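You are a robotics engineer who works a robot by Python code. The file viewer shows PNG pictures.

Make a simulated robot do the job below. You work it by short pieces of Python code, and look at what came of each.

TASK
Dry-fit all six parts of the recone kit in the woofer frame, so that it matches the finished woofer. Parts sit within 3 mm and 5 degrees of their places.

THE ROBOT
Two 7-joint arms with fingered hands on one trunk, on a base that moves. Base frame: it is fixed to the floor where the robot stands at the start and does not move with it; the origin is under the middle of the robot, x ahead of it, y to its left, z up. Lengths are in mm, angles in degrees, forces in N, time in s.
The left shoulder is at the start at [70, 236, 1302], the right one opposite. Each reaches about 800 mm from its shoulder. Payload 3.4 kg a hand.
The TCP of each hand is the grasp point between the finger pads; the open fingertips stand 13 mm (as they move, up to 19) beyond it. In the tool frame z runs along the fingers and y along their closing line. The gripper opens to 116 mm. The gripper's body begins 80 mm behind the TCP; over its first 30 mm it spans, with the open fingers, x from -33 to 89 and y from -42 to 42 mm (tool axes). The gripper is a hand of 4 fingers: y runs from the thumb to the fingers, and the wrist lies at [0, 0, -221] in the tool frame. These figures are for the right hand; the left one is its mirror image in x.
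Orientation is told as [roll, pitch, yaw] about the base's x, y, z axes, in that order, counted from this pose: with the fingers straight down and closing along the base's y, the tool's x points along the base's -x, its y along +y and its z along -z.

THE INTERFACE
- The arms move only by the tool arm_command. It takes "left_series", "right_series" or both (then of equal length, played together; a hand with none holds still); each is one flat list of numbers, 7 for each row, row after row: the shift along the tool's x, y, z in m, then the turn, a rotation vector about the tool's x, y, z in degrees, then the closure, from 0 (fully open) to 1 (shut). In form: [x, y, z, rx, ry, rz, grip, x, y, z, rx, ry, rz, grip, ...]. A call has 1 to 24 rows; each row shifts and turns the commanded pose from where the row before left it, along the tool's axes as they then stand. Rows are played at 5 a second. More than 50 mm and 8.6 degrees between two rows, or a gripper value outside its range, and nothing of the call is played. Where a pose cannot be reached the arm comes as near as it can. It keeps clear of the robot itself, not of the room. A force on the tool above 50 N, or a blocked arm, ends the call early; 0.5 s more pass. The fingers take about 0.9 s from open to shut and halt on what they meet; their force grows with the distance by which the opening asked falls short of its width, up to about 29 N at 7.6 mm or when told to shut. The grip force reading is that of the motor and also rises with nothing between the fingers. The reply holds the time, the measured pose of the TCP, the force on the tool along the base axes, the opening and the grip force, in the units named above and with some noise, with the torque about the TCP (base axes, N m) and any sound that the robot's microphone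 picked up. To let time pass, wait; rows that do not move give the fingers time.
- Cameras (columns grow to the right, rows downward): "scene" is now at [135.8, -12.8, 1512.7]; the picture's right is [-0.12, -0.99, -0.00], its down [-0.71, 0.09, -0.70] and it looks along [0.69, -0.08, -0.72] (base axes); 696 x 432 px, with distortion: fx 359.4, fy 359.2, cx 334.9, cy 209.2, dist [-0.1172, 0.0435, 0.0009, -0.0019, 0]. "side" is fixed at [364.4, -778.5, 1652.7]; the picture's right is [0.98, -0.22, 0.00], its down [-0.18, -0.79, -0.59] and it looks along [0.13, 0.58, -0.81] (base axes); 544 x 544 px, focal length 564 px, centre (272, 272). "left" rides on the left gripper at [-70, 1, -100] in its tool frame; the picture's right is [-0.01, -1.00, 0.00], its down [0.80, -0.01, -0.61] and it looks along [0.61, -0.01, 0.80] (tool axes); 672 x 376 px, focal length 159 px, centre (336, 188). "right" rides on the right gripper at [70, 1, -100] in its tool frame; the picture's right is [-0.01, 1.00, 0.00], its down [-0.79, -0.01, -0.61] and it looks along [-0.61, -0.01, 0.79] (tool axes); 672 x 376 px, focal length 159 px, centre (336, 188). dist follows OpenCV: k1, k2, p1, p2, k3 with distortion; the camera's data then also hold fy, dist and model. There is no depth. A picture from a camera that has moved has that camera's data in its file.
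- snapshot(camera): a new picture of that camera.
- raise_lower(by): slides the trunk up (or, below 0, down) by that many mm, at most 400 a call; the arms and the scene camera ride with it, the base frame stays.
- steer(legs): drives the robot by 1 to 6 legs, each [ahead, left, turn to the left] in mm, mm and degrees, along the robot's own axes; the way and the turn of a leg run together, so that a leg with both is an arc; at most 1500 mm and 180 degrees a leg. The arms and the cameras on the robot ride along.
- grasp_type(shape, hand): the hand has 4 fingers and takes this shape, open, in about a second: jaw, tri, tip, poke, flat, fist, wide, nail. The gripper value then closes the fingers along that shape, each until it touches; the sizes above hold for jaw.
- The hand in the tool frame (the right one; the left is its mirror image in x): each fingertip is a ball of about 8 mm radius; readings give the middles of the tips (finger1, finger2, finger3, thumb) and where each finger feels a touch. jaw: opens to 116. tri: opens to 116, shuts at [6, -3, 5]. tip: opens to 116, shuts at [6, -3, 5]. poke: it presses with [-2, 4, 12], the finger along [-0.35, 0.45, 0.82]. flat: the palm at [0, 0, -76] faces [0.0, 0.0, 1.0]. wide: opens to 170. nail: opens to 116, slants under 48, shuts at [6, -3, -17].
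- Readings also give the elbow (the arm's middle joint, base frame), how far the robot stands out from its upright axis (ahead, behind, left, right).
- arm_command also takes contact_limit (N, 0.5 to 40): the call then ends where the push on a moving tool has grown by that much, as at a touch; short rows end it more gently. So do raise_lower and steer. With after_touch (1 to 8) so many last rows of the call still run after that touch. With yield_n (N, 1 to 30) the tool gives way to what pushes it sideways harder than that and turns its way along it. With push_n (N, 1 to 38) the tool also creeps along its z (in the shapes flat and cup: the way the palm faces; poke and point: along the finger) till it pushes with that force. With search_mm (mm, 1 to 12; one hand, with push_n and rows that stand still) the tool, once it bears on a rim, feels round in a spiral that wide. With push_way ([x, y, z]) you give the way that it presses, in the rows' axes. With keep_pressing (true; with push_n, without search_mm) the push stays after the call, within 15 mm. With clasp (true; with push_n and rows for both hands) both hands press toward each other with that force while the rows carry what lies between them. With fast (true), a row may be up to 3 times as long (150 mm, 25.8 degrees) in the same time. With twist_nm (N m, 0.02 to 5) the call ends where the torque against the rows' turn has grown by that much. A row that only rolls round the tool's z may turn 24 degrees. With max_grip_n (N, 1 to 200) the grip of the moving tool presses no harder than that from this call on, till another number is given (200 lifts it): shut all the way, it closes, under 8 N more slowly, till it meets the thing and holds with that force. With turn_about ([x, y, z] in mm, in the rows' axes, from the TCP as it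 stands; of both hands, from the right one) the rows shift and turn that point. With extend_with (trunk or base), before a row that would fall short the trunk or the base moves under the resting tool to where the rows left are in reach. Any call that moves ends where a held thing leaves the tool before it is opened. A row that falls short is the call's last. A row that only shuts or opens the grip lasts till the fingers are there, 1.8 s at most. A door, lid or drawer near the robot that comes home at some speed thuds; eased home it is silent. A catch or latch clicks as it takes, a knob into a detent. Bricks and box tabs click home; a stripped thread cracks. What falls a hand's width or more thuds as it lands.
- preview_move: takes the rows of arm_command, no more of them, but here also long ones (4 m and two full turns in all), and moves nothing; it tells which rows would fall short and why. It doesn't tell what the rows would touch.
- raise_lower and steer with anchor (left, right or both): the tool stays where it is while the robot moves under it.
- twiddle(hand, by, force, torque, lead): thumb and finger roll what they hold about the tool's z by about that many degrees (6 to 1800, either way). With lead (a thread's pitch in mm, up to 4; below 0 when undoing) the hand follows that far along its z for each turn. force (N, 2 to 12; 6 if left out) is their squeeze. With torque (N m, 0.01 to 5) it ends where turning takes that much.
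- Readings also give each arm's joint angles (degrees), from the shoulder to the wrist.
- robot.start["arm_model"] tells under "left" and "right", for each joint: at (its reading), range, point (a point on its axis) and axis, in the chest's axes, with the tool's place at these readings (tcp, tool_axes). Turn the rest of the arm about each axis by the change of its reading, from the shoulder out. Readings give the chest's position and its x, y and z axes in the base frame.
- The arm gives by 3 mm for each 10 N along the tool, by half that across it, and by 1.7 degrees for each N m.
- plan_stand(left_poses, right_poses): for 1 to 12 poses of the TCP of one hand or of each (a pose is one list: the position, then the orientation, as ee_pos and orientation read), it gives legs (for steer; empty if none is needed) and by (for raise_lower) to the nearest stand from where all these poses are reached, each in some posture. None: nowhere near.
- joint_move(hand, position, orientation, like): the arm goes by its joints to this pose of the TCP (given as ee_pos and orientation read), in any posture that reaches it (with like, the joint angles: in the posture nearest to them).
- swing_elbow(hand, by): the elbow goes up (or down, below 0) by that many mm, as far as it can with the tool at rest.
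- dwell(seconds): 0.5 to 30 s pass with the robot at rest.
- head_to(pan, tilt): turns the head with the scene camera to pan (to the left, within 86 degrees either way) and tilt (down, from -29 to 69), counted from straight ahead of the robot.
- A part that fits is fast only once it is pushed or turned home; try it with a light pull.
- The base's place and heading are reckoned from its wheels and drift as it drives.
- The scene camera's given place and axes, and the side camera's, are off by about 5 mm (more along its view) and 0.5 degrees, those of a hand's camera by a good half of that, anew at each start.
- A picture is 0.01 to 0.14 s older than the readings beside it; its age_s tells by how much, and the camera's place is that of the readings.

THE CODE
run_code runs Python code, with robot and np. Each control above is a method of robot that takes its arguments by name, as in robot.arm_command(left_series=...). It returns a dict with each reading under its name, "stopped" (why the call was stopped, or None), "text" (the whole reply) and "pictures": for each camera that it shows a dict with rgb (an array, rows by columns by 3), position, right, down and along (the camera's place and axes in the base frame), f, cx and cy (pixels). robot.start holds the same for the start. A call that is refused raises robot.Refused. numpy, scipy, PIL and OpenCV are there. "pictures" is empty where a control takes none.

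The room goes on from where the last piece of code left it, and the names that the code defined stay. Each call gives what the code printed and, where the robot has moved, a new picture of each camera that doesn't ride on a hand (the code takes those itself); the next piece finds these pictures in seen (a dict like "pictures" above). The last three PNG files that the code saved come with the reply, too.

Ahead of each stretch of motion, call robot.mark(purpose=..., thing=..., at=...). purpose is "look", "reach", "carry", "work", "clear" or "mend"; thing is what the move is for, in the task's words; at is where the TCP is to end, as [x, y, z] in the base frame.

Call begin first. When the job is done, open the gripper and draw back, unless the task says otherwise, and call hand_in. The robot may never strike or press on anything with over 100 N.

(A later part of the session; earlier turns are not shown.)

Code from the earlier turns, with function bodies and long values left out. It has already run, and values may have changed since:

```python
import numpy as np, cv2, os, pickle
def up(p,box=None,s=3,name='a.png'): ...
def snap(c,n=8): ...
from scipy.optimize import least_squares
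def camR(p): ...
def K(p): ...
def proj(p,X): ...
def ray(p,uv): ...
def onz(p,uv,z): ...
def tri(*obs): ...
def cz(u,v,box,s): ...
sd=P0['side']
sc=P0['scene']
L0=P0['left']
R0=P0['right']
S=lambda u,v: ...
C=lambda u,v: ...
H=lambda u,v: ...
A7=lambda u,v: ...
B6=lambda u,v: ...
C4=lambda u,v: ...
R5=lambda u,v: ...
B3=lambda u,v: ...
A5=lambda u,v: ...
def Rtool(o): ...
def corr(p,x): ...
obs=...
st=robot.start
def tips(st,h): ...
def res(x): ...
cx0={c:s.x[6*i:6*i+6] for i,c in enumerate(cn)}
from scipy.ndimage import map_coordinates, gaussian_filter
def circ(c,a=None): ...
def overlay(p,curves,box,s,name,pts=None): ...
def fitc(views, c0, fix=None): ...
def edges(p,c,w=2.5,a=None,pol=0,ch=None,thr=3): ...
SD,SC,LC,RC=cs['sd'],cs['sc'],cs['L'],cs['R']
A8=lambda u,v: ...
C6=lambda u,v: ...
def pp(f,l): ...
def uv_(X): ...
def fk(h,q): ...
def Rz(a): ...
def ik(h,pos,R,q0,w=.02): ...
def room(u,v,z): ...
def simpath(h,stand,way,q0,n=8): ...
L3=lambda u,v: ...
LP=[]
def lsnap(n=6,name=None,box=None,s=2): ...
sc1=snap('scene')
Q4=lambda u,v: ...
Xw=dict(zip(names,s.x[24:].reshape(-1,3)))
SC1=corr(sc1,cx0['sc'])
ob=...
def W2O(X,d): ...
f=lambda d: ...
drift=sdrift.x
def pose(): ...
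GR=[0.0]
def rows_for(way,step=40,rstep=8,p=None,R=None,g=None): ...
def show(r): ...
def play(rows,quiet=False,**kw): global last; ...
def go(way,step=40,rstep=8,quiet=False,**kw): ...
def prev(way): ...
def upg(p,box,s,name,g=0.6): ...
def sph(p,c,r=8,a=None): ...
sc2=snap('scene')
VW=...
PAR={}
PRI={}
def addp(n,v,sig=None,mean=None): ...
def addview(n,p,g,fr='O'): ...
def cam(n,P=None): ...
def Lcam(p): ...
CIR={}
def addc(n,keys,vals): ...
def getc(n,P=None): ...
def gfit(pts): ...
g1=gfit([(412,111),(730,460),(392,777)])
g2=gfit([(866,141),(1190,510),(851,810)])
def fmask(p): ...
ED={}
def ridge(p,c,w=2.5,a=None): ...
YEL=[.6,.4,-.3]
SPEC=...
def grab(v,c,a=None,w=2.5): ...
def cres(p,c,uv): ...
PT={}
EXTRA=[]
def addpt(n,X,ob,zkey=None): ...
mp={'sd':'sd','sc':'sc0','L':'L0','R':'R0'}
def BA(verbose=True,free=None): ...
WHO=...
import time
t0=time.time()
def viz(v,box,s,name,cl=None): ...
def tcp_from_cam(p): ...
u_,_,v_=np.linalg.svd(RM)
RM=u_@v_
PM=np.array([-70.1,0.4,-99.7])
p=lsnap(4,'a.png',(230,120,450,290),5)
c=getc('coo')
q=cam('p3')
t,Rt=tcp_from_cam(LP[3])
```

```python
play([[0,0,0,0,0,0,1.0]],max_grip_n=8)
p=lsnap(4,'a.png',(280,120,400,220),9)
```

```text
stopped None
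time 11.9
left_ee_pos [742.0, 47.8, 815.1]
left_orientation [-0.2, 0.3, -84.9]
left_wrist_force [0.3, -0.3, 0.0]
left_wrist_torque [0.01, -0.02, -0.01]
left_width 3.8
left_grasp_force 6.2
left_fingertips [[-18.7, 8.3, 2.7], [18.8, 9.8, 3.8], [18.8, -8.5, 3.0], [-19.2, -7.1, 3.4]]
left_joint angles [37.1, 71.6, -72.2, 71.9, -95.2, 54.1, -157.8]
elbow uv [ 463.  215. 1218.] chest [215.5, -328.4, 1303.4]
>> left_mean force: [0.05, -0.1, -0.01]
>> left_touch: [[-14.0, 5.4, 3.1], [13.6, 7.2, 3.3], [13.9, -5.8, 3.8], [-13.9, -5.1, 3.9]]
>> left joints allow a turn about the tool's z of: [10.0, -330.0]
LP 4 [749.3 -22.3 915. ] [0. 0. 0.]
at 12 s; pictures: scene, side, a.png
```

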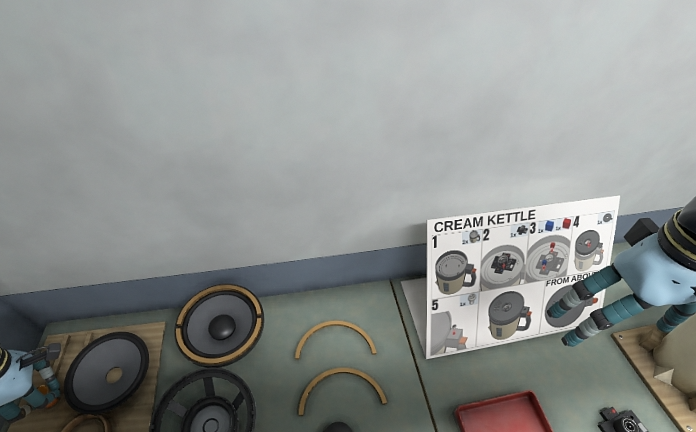

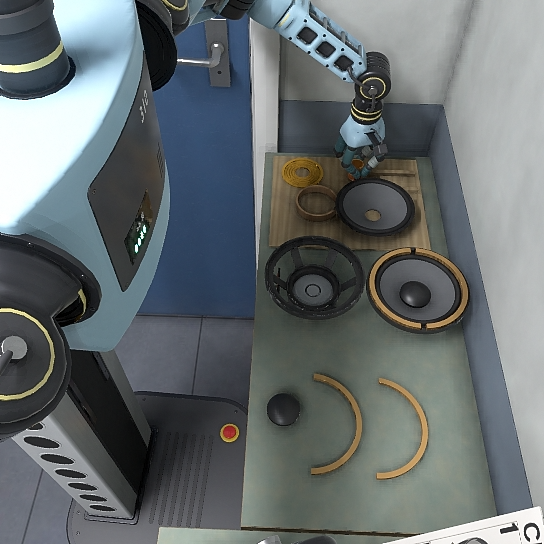

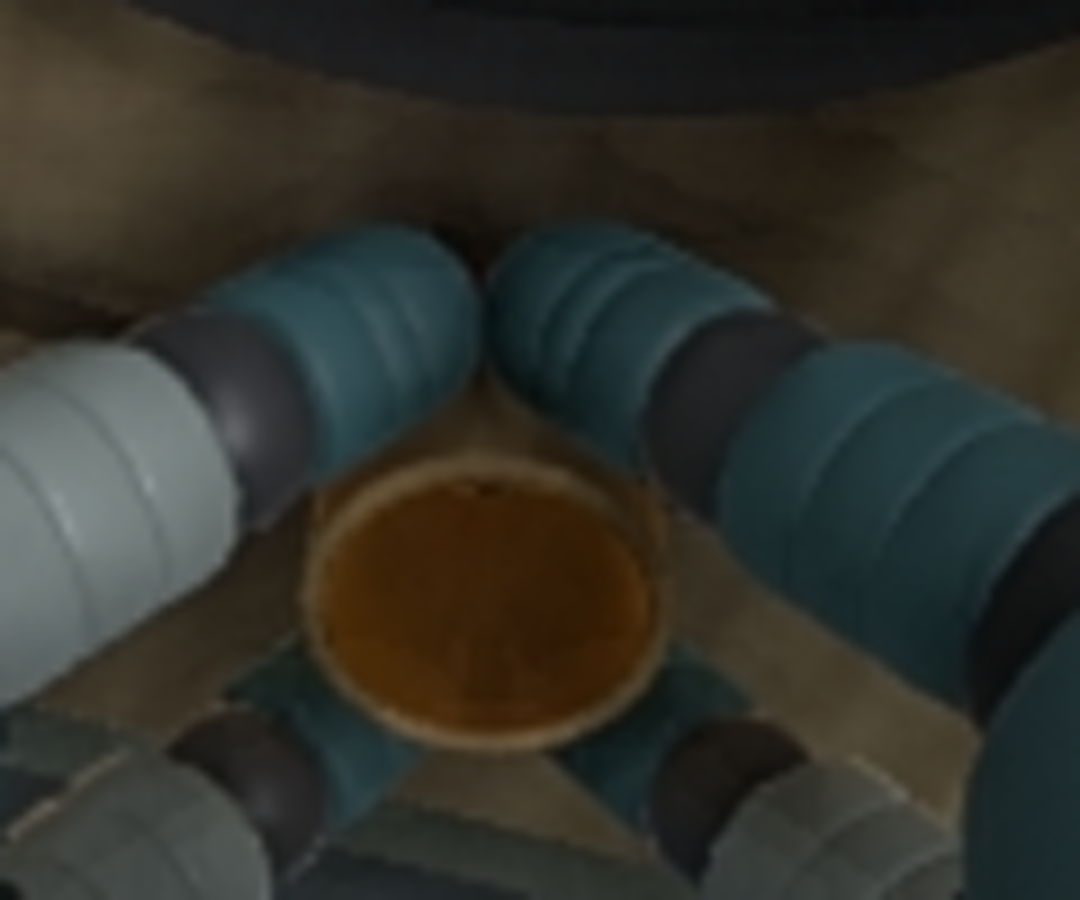

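```python
robot.mark(purpose='carry',thing='voice coil',at=[570,-236,825])
go([([742,47.8,865],-85,1,25),([725,20,898],-81,1,35),([590,-205,908],-50,1,42),([570,-236,900],-45,1,25)])
p=lsnap(8,'a.png'); upg(p,(270,80,400,220),8,'b.png',.6)
```

```text
stopped stopped in row 13 (left hand): the held thing left the tool; the commanded pose is now the measured one
time 15.6
left_ee_pos [568.0, -237.4, 899.6]
left_orientation [0.1, -0.1, -45.3]
left_wrist_force [-0.1, 0.0, -0.1]
left_wrist_torque [0.04, 0.02, 0.02]
left_width 0.0
left_grasp_force 7.9
left_fingertips [[-19.0, 5.4, 2.6], [19.5, 2.9, 1.8], [18.9, -4.2, 2.5], [-18.8, -3.4, 3.4]]
left_joint angles [39.3, 61.0, -75.9, 128.8, -128.1, 80.8, -49.7]
elbow uv [ 486.  190. 1187.] chest [216.7, -329.0, 1302.8]
>> left joints allow a turn about the tool's z of: [130.0, -260.0]
>> stopped in row 13 (left hand): the held thing left the tool; the commanded pose is now the measured one
LP 5 [ 618.3 -285.6  999.4] [0. 0. 0.]
at 16 s; pictures: scene, side, a.png, b.png
```

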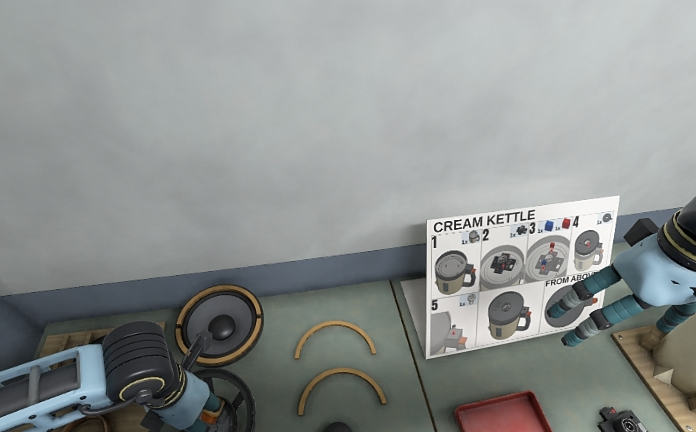

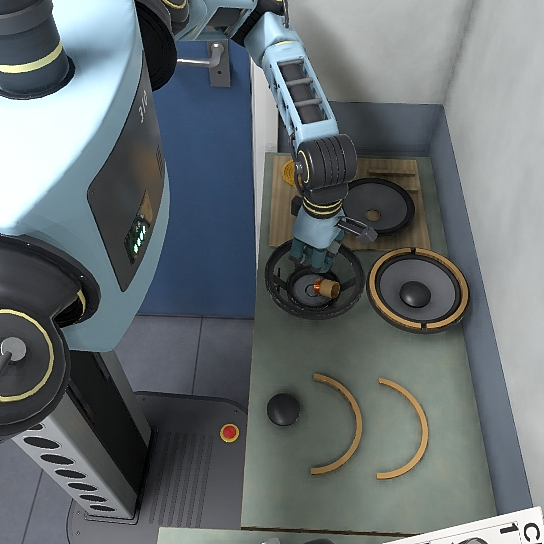

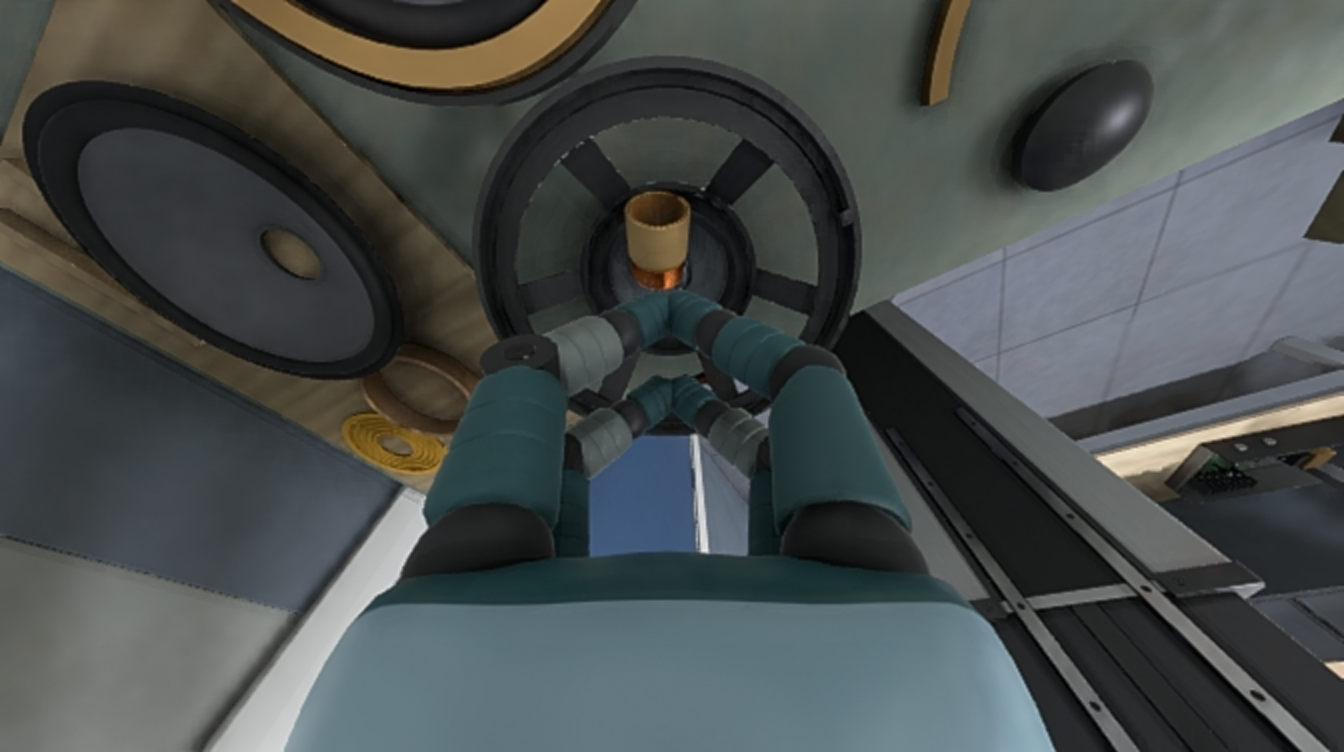

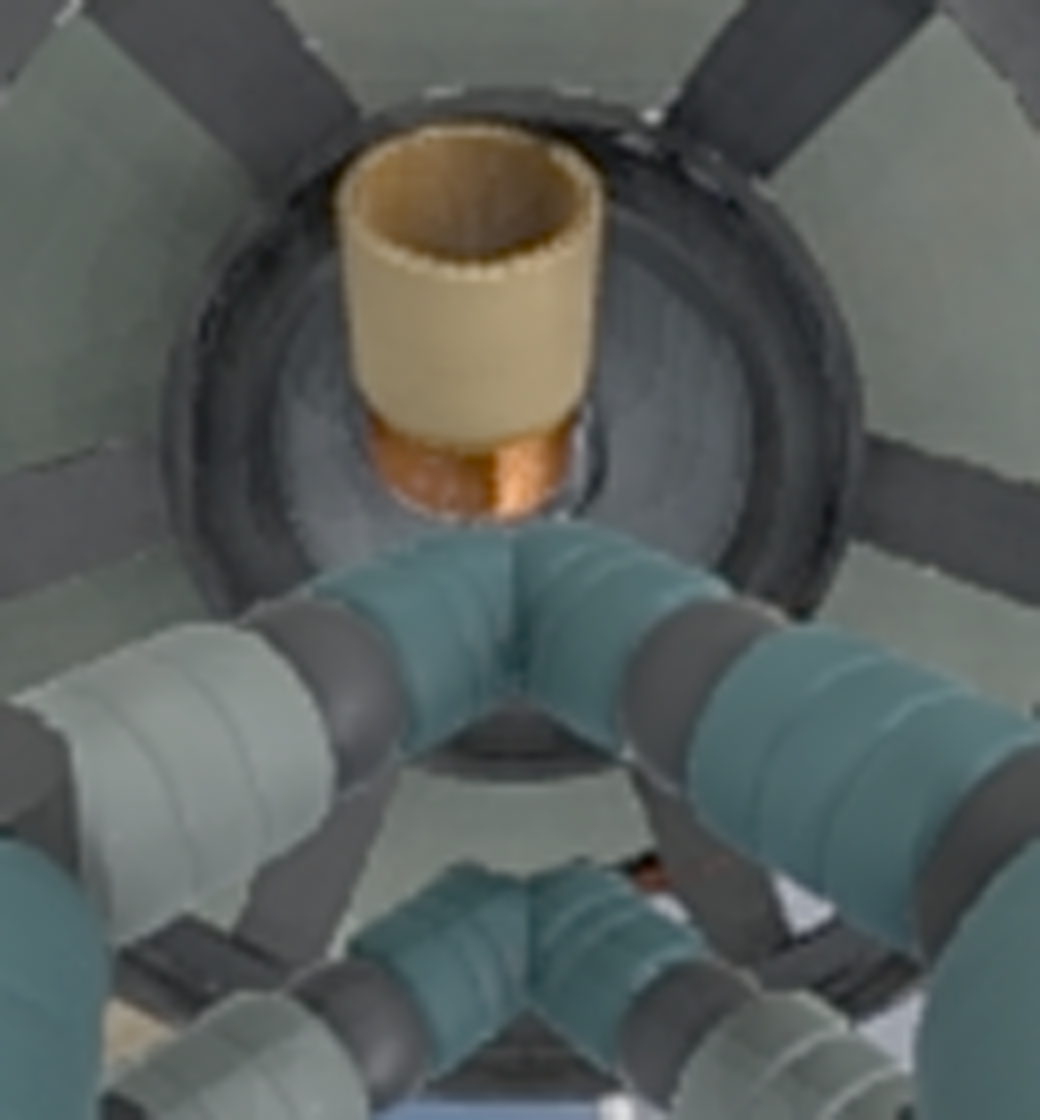

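```python
p=lsnap(10); sd3=snap('side',10); sc3=snap('scene',8)
print(np.abs(LP[-1]['rgb'].astype(int)-LP[-2]['rgb']).max())
upg(sd3,(260,230,370,325),11,'a.png',.7)
upg(p,(225,15,445,220),6,'b.png',.55)
upg(sc3,(140,360,270,432),9,'c.png',.6)
```

```text
LP 6 [ 618.3 -285.6  999.4] [0. 0. 0.]
2
at 16 s; pictures: a.png, b.png, c.png
```

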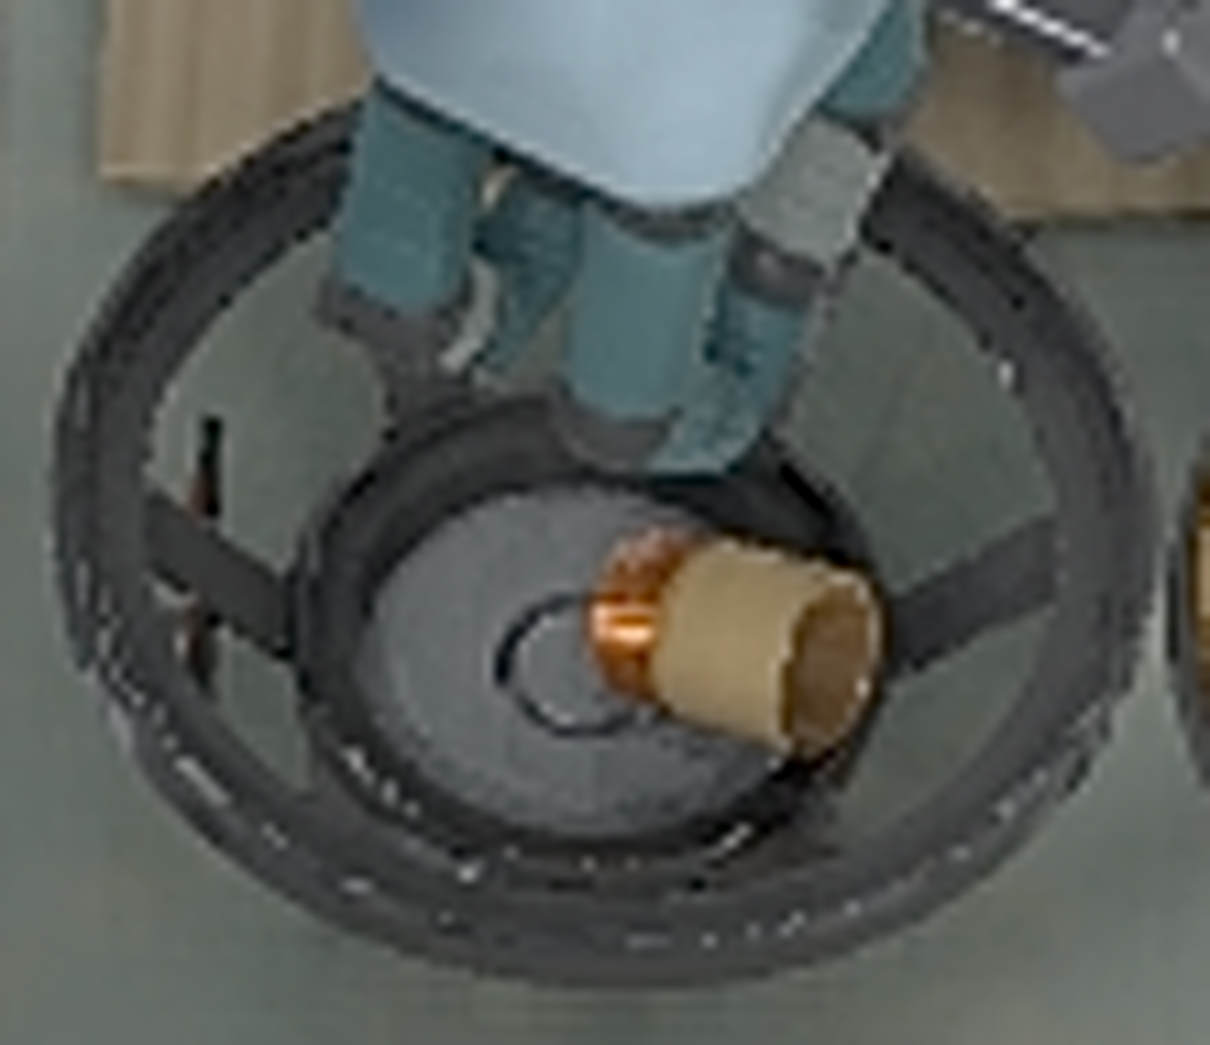

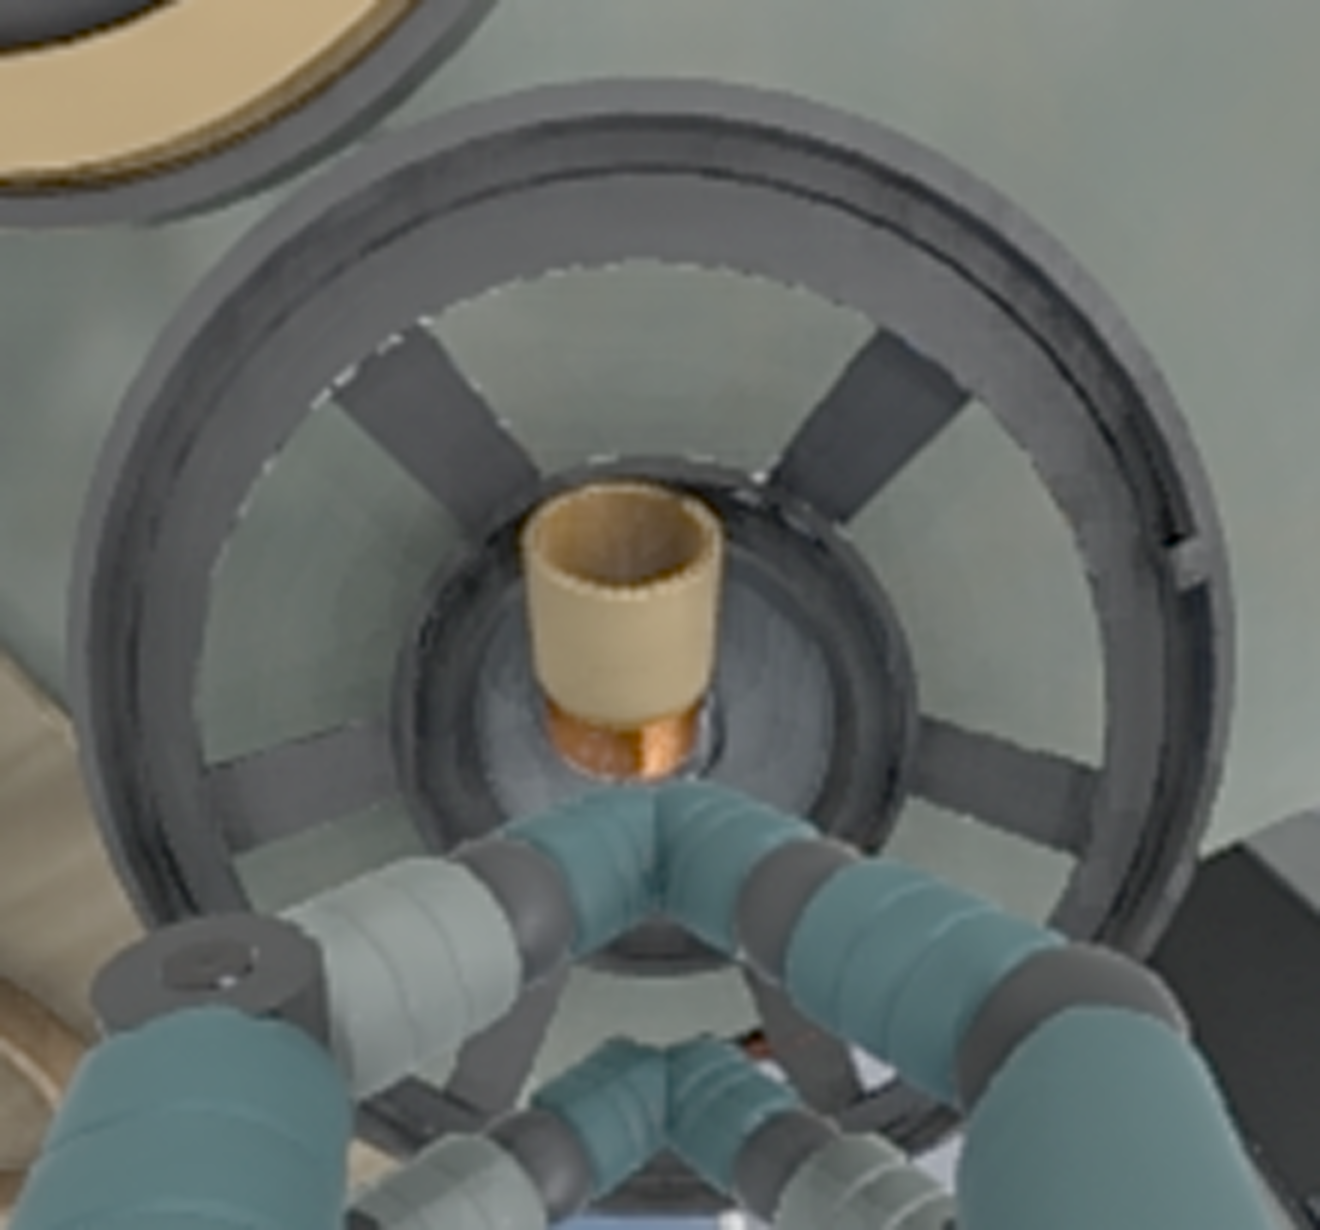

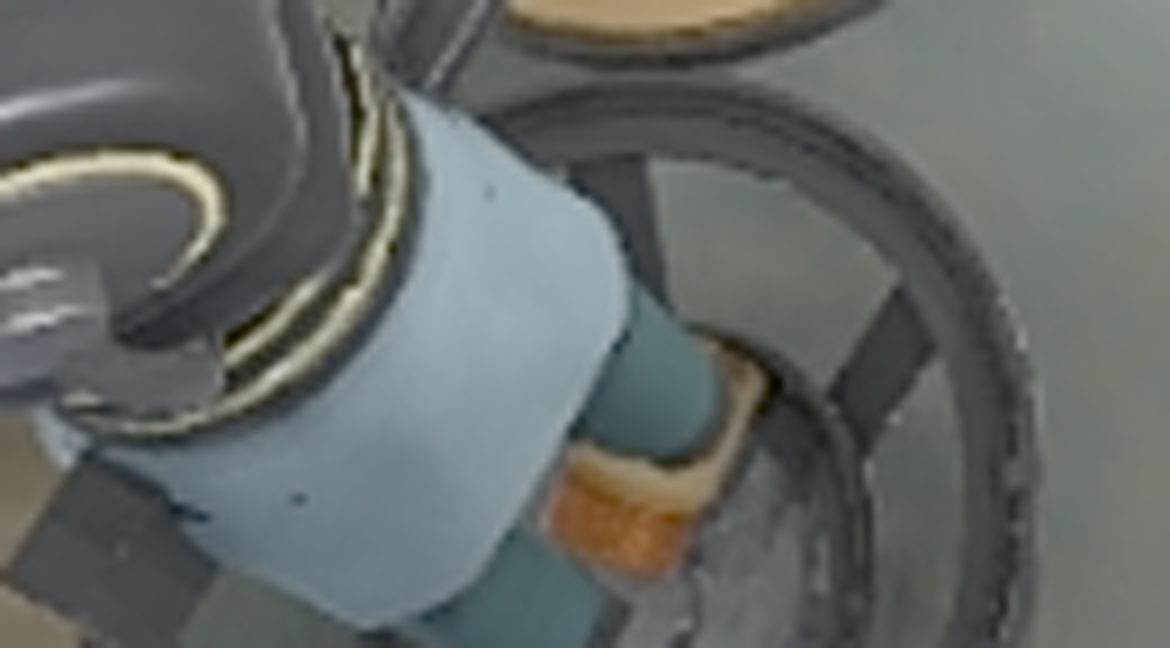

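```python
for k in list(PRI):
    if k[0]=='v' and k[1]=='p' and int(k[-1])<3: PRI[k]=(0,.6)
def addview(n,p,g,fr='O'):
    VW[n]=(p,g,fr)
    if g!='sd':
        for i in range(6): addp(f'v{n}{i}',0,[.6,.6,.6,.12,.12,.12][i],0)
for k in list(PRI):
    if k[:2]=='vp' and int(k[-1])>=3: PRI[k]=(0,.12)
addview('p6',LP[6],'L'); addview('sd3',sd3,'sd','W')
for w in [2.5,1.5]:
    for c in ['fgo','fgi','kci','kco','kh','spo','sph','g1o','g1i']: grab('p6',c,w=w)
    BA(False,free=['vp6*'])
print([round(PAR[f'vp6{i}'],2) for i in range(6)])
q=cam('p6'); G6=lambda u,v:cz(u,v,(225,15),6); S11=lambda u,v:cz(u,v,(260,230),11)
def fitz(v,pts,z0,R0):
    c,e=fitc([(cam(v),pts)],[PAR['px'],PAR['py'],z0,R0],{0:PAR['px'],1:PAR['py']}); c2,e2=fitc([(cam(v),pts)],[PAR['px'],PAR['py'],z0,R0],{2:c[2]}); return c[2:],e,c2,e2
print('rim outer',fitz('p6',pp(G6,[(650,78),(68,640),(1238,650),(950,175),(1150,390),(200,285),(105,440),(130,910),(1210,850)]),855,88))
print('lip inner',fitz('p6',pp(G6,[(650,114),(91,650),(1215,660),(930,205),(1130,410),(230,298)]),855,85))
print('step line',fitz('p6',pp(G6,[(650,169),(131,690),(1170,690),(920,257),(1060,395),(400,222)]),850,81))
print('flange inner',fitz('p6',pp(G6,[(650,261),(192,690),(1108,690),(880,325),(1050,490),(420,322),(250,495)]),848,70))
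print('seat outer',fitz('p6',pp(G6,[(650,456),(390,720),(918,720),(660,975),(850,535),(450,550)]),818,50))
print('seat lip in',fitz('p6',pp(G6,[(415,720),(893,720),(660,953),(790,520)]),818,47))
print('plate',fitz('p6',pp(G6,[(475,720),(834,720),(800,625),(505,625)]),807,35))
def frameax(d):
    d=d/np.linalg.norm(d); e1=np.cross([0,0,1],d); e1=e1/np.linalg.norm(e1) if np.linalg.norm(e1)>1e-6 else np.array([1.,0,0]); return e1,np.cross(d,e1)
def c3(c,d,R,n=181):
    e1,e2=frameax(d); a=np.linspace(0,2*np.pi,n); return c+R*(np.cos(a)[:,None]*e1+np.sin(a)[:,None]*e2)
def dirv(az,el): az,el=np.radians([az,el]); return np.array([np.cos(el)*np.cos(az),np.cos(el)*np.sin(az),np.sin(el)])
def pdist(p,X,uv):
    q=proj(p,X); out=[]
    for u in uv:
        i=np.linalg.norm(q[:-1]-u,axis=1).argmin(); t=q[i+1]-q[i]; t/=np.linalg.norm(t); e=u-q[i]; out.append(e[0]*t[1]-e[1]*t[0])
    return np.array(out)
B8=lambda u,v:cz(u,v,(270,80),8)
def fc(x):
    c=x[:3]; d=dirv(x[3],x[4]); L1,L2,R2=x[5:8]; s_=cam('sd3')
    return np.r_[pdist(q,c3(c,d,14.9),pp(B8,[(339,200),(470,123),(605,195),(470,277),(385,145),(560,145),(380,255),(565,250)])),
     pdist(q,c3(c-L1*d,d,14.9),pp(B8,[(357,385),(400,432),(475,448),(550,428),(588,380)])),
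     pdist(q,c3(c-L2*d,d,R2),pp(B8,[(375,465),(415,506),(480,520),(540,502),(570,460)])),
     pdist(s_,c3(c,d,14.9),pp(S11,[(780,690),(850,568),(886,630),(808,757),(800,605),(862,715)])),
     pdist(s_,c3(c-L1*d,d,14.9),pp(S11,[(652,660),(668,585),(715,538),(665,705)])),
     pdist(s_,c3(c-L2*d,d,R2),pp(S11,[(586,620),(610,555),(655,527),(605,685)]))]
so=least_squares(fc,[600,-260,838,-42,22,24,38,13.7]); print(so.x.round(1),so.fun.round(1)); CO=so.x
d=dirv(CO[3],CO[4]); cur=[c3(CO[:3],d,14.9),c3(CO[:3]-CO[5]*d,d,14.9),c3(CO[:3]-CO[6]*d,d,CO[7]),circ(getc('gap')),circ(getc('rim'))]
overlay(q,cur,(225,15,445,220),6,'a.png'); overlay(cam('sd3'),cur,(260,230,370,325),11,'b.png')
print('bottom',CO[:3]-CO[6]*d)
```

```text
[np.float64(0.49), np.float64(-0.28), np.float64(0.79), np.float64(0.02), np.float64(-0.08), np.float64(0.02)]
rim outer (array([858.8,  87.3]), 1.08, array([ 570.2, -235.7,  858.8,   87.3]), 1.04)
lip inner (array([856.6,  85. ]), 1.24, array([ 571.3, -235.8,  856.6,   83.9]), 1.11)
step line (array([851.5,  81.3]), 1.51, array([ 572.4, -235.7,  851.5,   79.8]), 1.22)
flange inner (array([849.2,  73.3]), 0.33, array([ 570.2, -235.6,  849.2,   73.4]), 0.26)
seat outer (array([817.4,  50.3]), 0.31, array([ 570.2, -235.7,  817.4,   50.3]), 0.31)
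seat lip in (array([814. ,  46.4]), 0.25, array([ 570.4, -235.6,  814. ,   46.5]), 0.1)
plate (array([812.1,  35.4]), 0.36, array([ 570.6, -235.7,  812.1,   35.3]), 0.09)
[ 602.6 -261.5  834.5  -46.6   21.9   23.8   37.2   13.6] [-0.2  0.  -0.6 -0.1  0.5 -0.1 -0.2  0.4 -0.3  0.   0.3  0.3 -0.3 -0.2
  0.3  0.3  0.3  0.   0.1 -0.3 -0.4 -0.4 -0.3 -0.2 -0.2 -0.4 -0.3 -0.
 -0.6 -0.5 -0.4  0. ]
bottom [ 578.93768502 -236.4025769   820.55761912]
at 16 s; pictures: a.png, b.png
```

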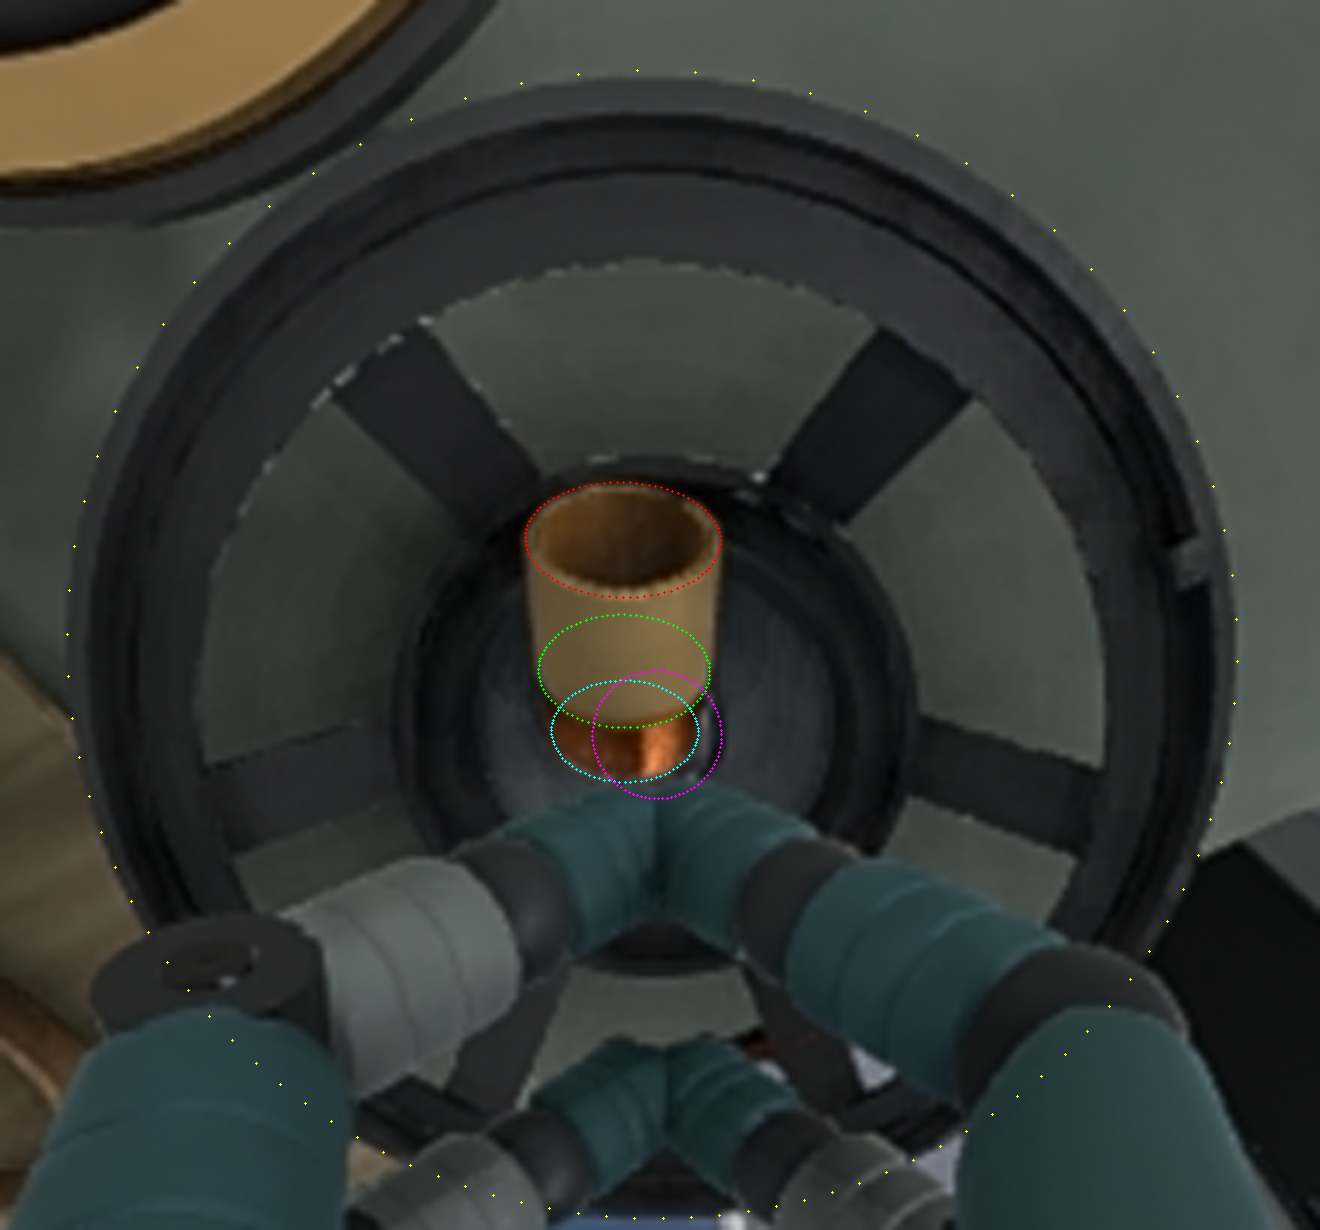

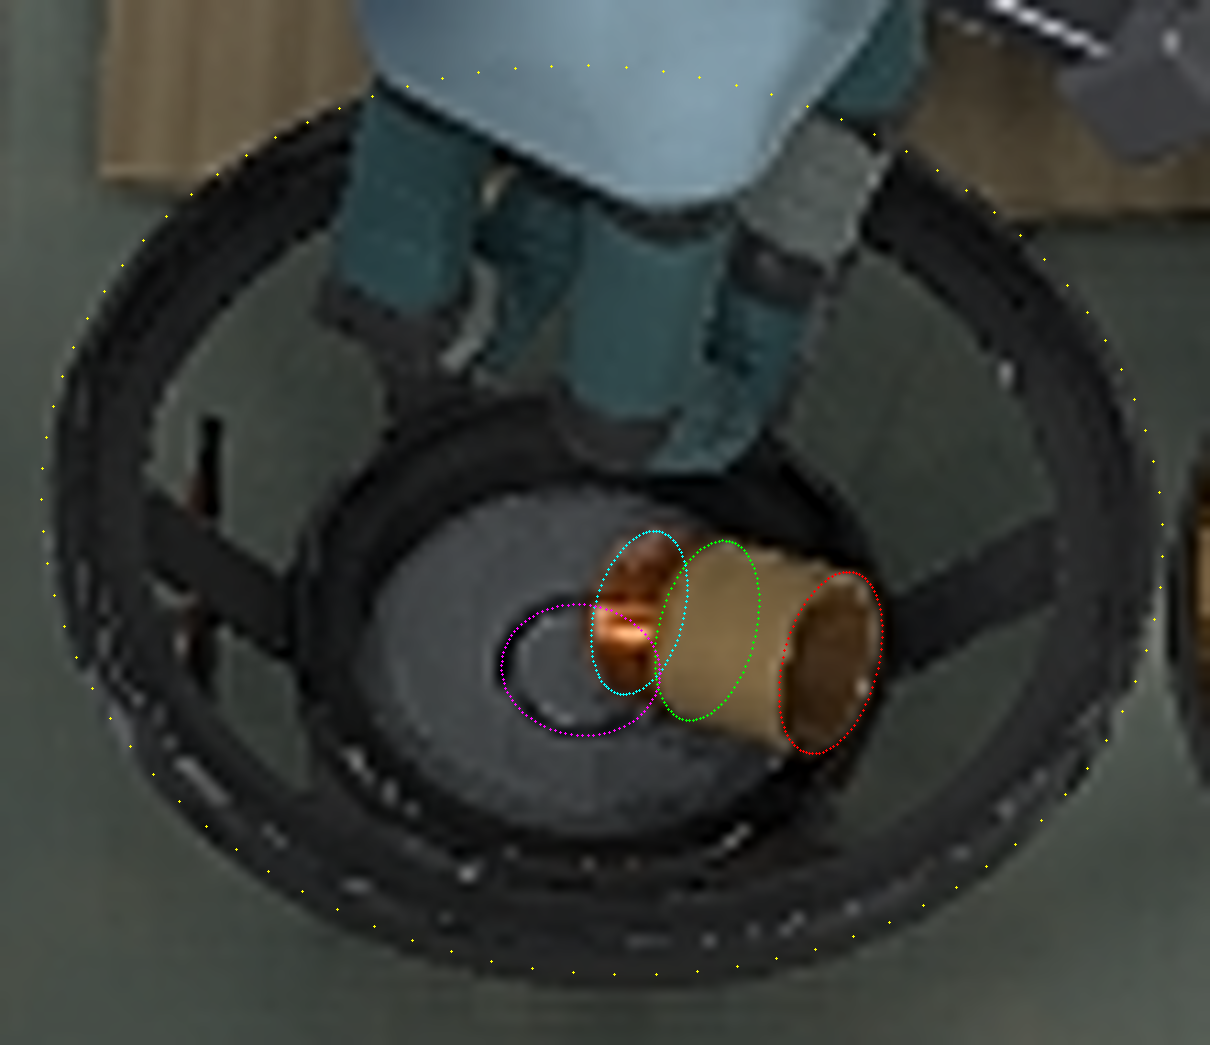

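```python
robot.mark(purpose='mend',thing='voice coil',at=[596,-254,834])
last=robot.grasp_type(shape='tip',hand='left'); GR[0]=0; show(last)
p=lsnap(4,'a.png')
up(snap('side',3),(250,170,400,330),6,'b.png')
```

```text
stopped None
time 16.5
left_ee_pos [568.0, -237.2, 899.6]
left_orientation [0.1, -0.1, -45.3]
left_wrist_force [-0.4, 0.0, 0.1]
left_wrist_torque [-0.03, 0.01, -0.03]
left_width 114.9
left_grasp_force 0.0
left_fingertips [[-19.1, 60.8, 5.9], [19.5, 61.1, 7.1], [19.5, -61.2, 5.9], [-18.6, -61.7, 5.8]]
left_joint angles [39.3, 61.1, -75.9, 128.8, -128.1, 80.8, -49.7]
elbow uv [ 486.  190. 1187.] chest [216.6, -329.0, 1302.8]
LP 7 [ 618.3 -285.5  999.5] [0. 0. 0.]
at 17 s; pictures: scene, side, a.png, b.png
```

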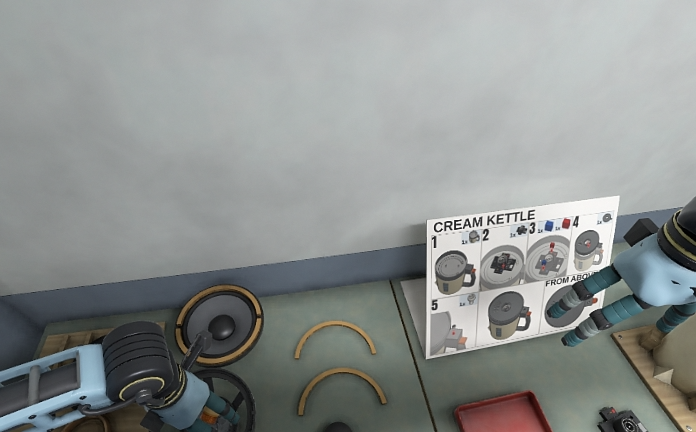

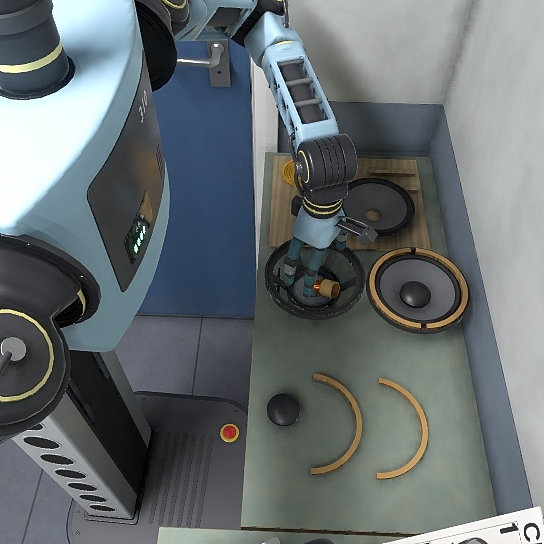

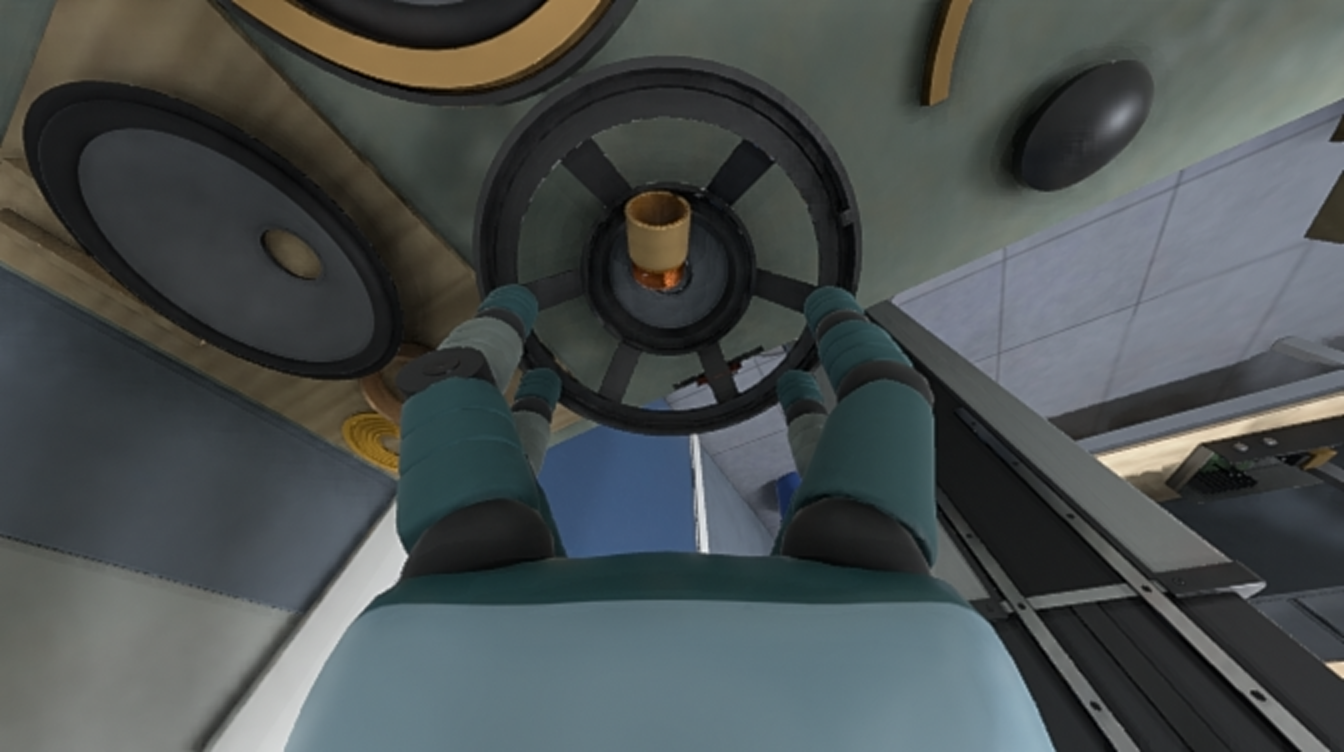

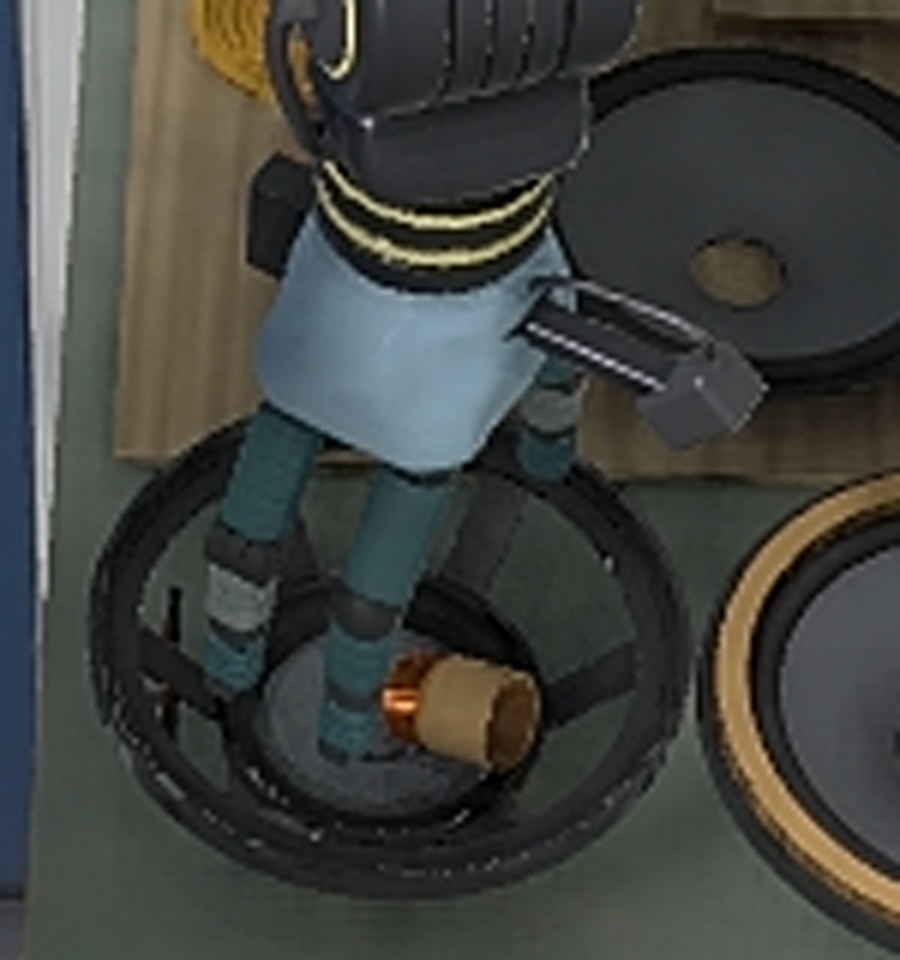

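```python
go([([588,-246,882],-46.6,.58,8)])
p=lsnap(4,'a.png')
up(snap('side',3),(250,170,400,330),6,'b.png')
```

```text
stopped None
time 18.5
left_ee_pos [589.8, -244.9, 880.5]
left_orientation [0.0, 0.1, -46.2]
left_wrist_force [0.2, 0.7, -0.2]
left_wrist_torque [-0.01, 0.02, 0.0]
left_width 47.9
left_grasp_force 0.0
left_fingertips [[-19.1, 32.0, 5.0], [19.4, 31.7, 4.6], [18.4, -32.0, 5.4], [-19.3, -32.3, 4.0]]
left_joint angles [39.8, 57.3, -76.2, 121.8, -127.8, 79.4, -53.6]
elbow uv [ 501.  176. 1176.] chest [216.7, -329.1, 1302.8]
>> left joints allow a turn about the tool's z of: [120.0, -260.0]
LP 8 [ 637.4 -295.4  980.6] [0. 0. 0.]
at 19 s; pictures: scene, side, a.png, b.png
```

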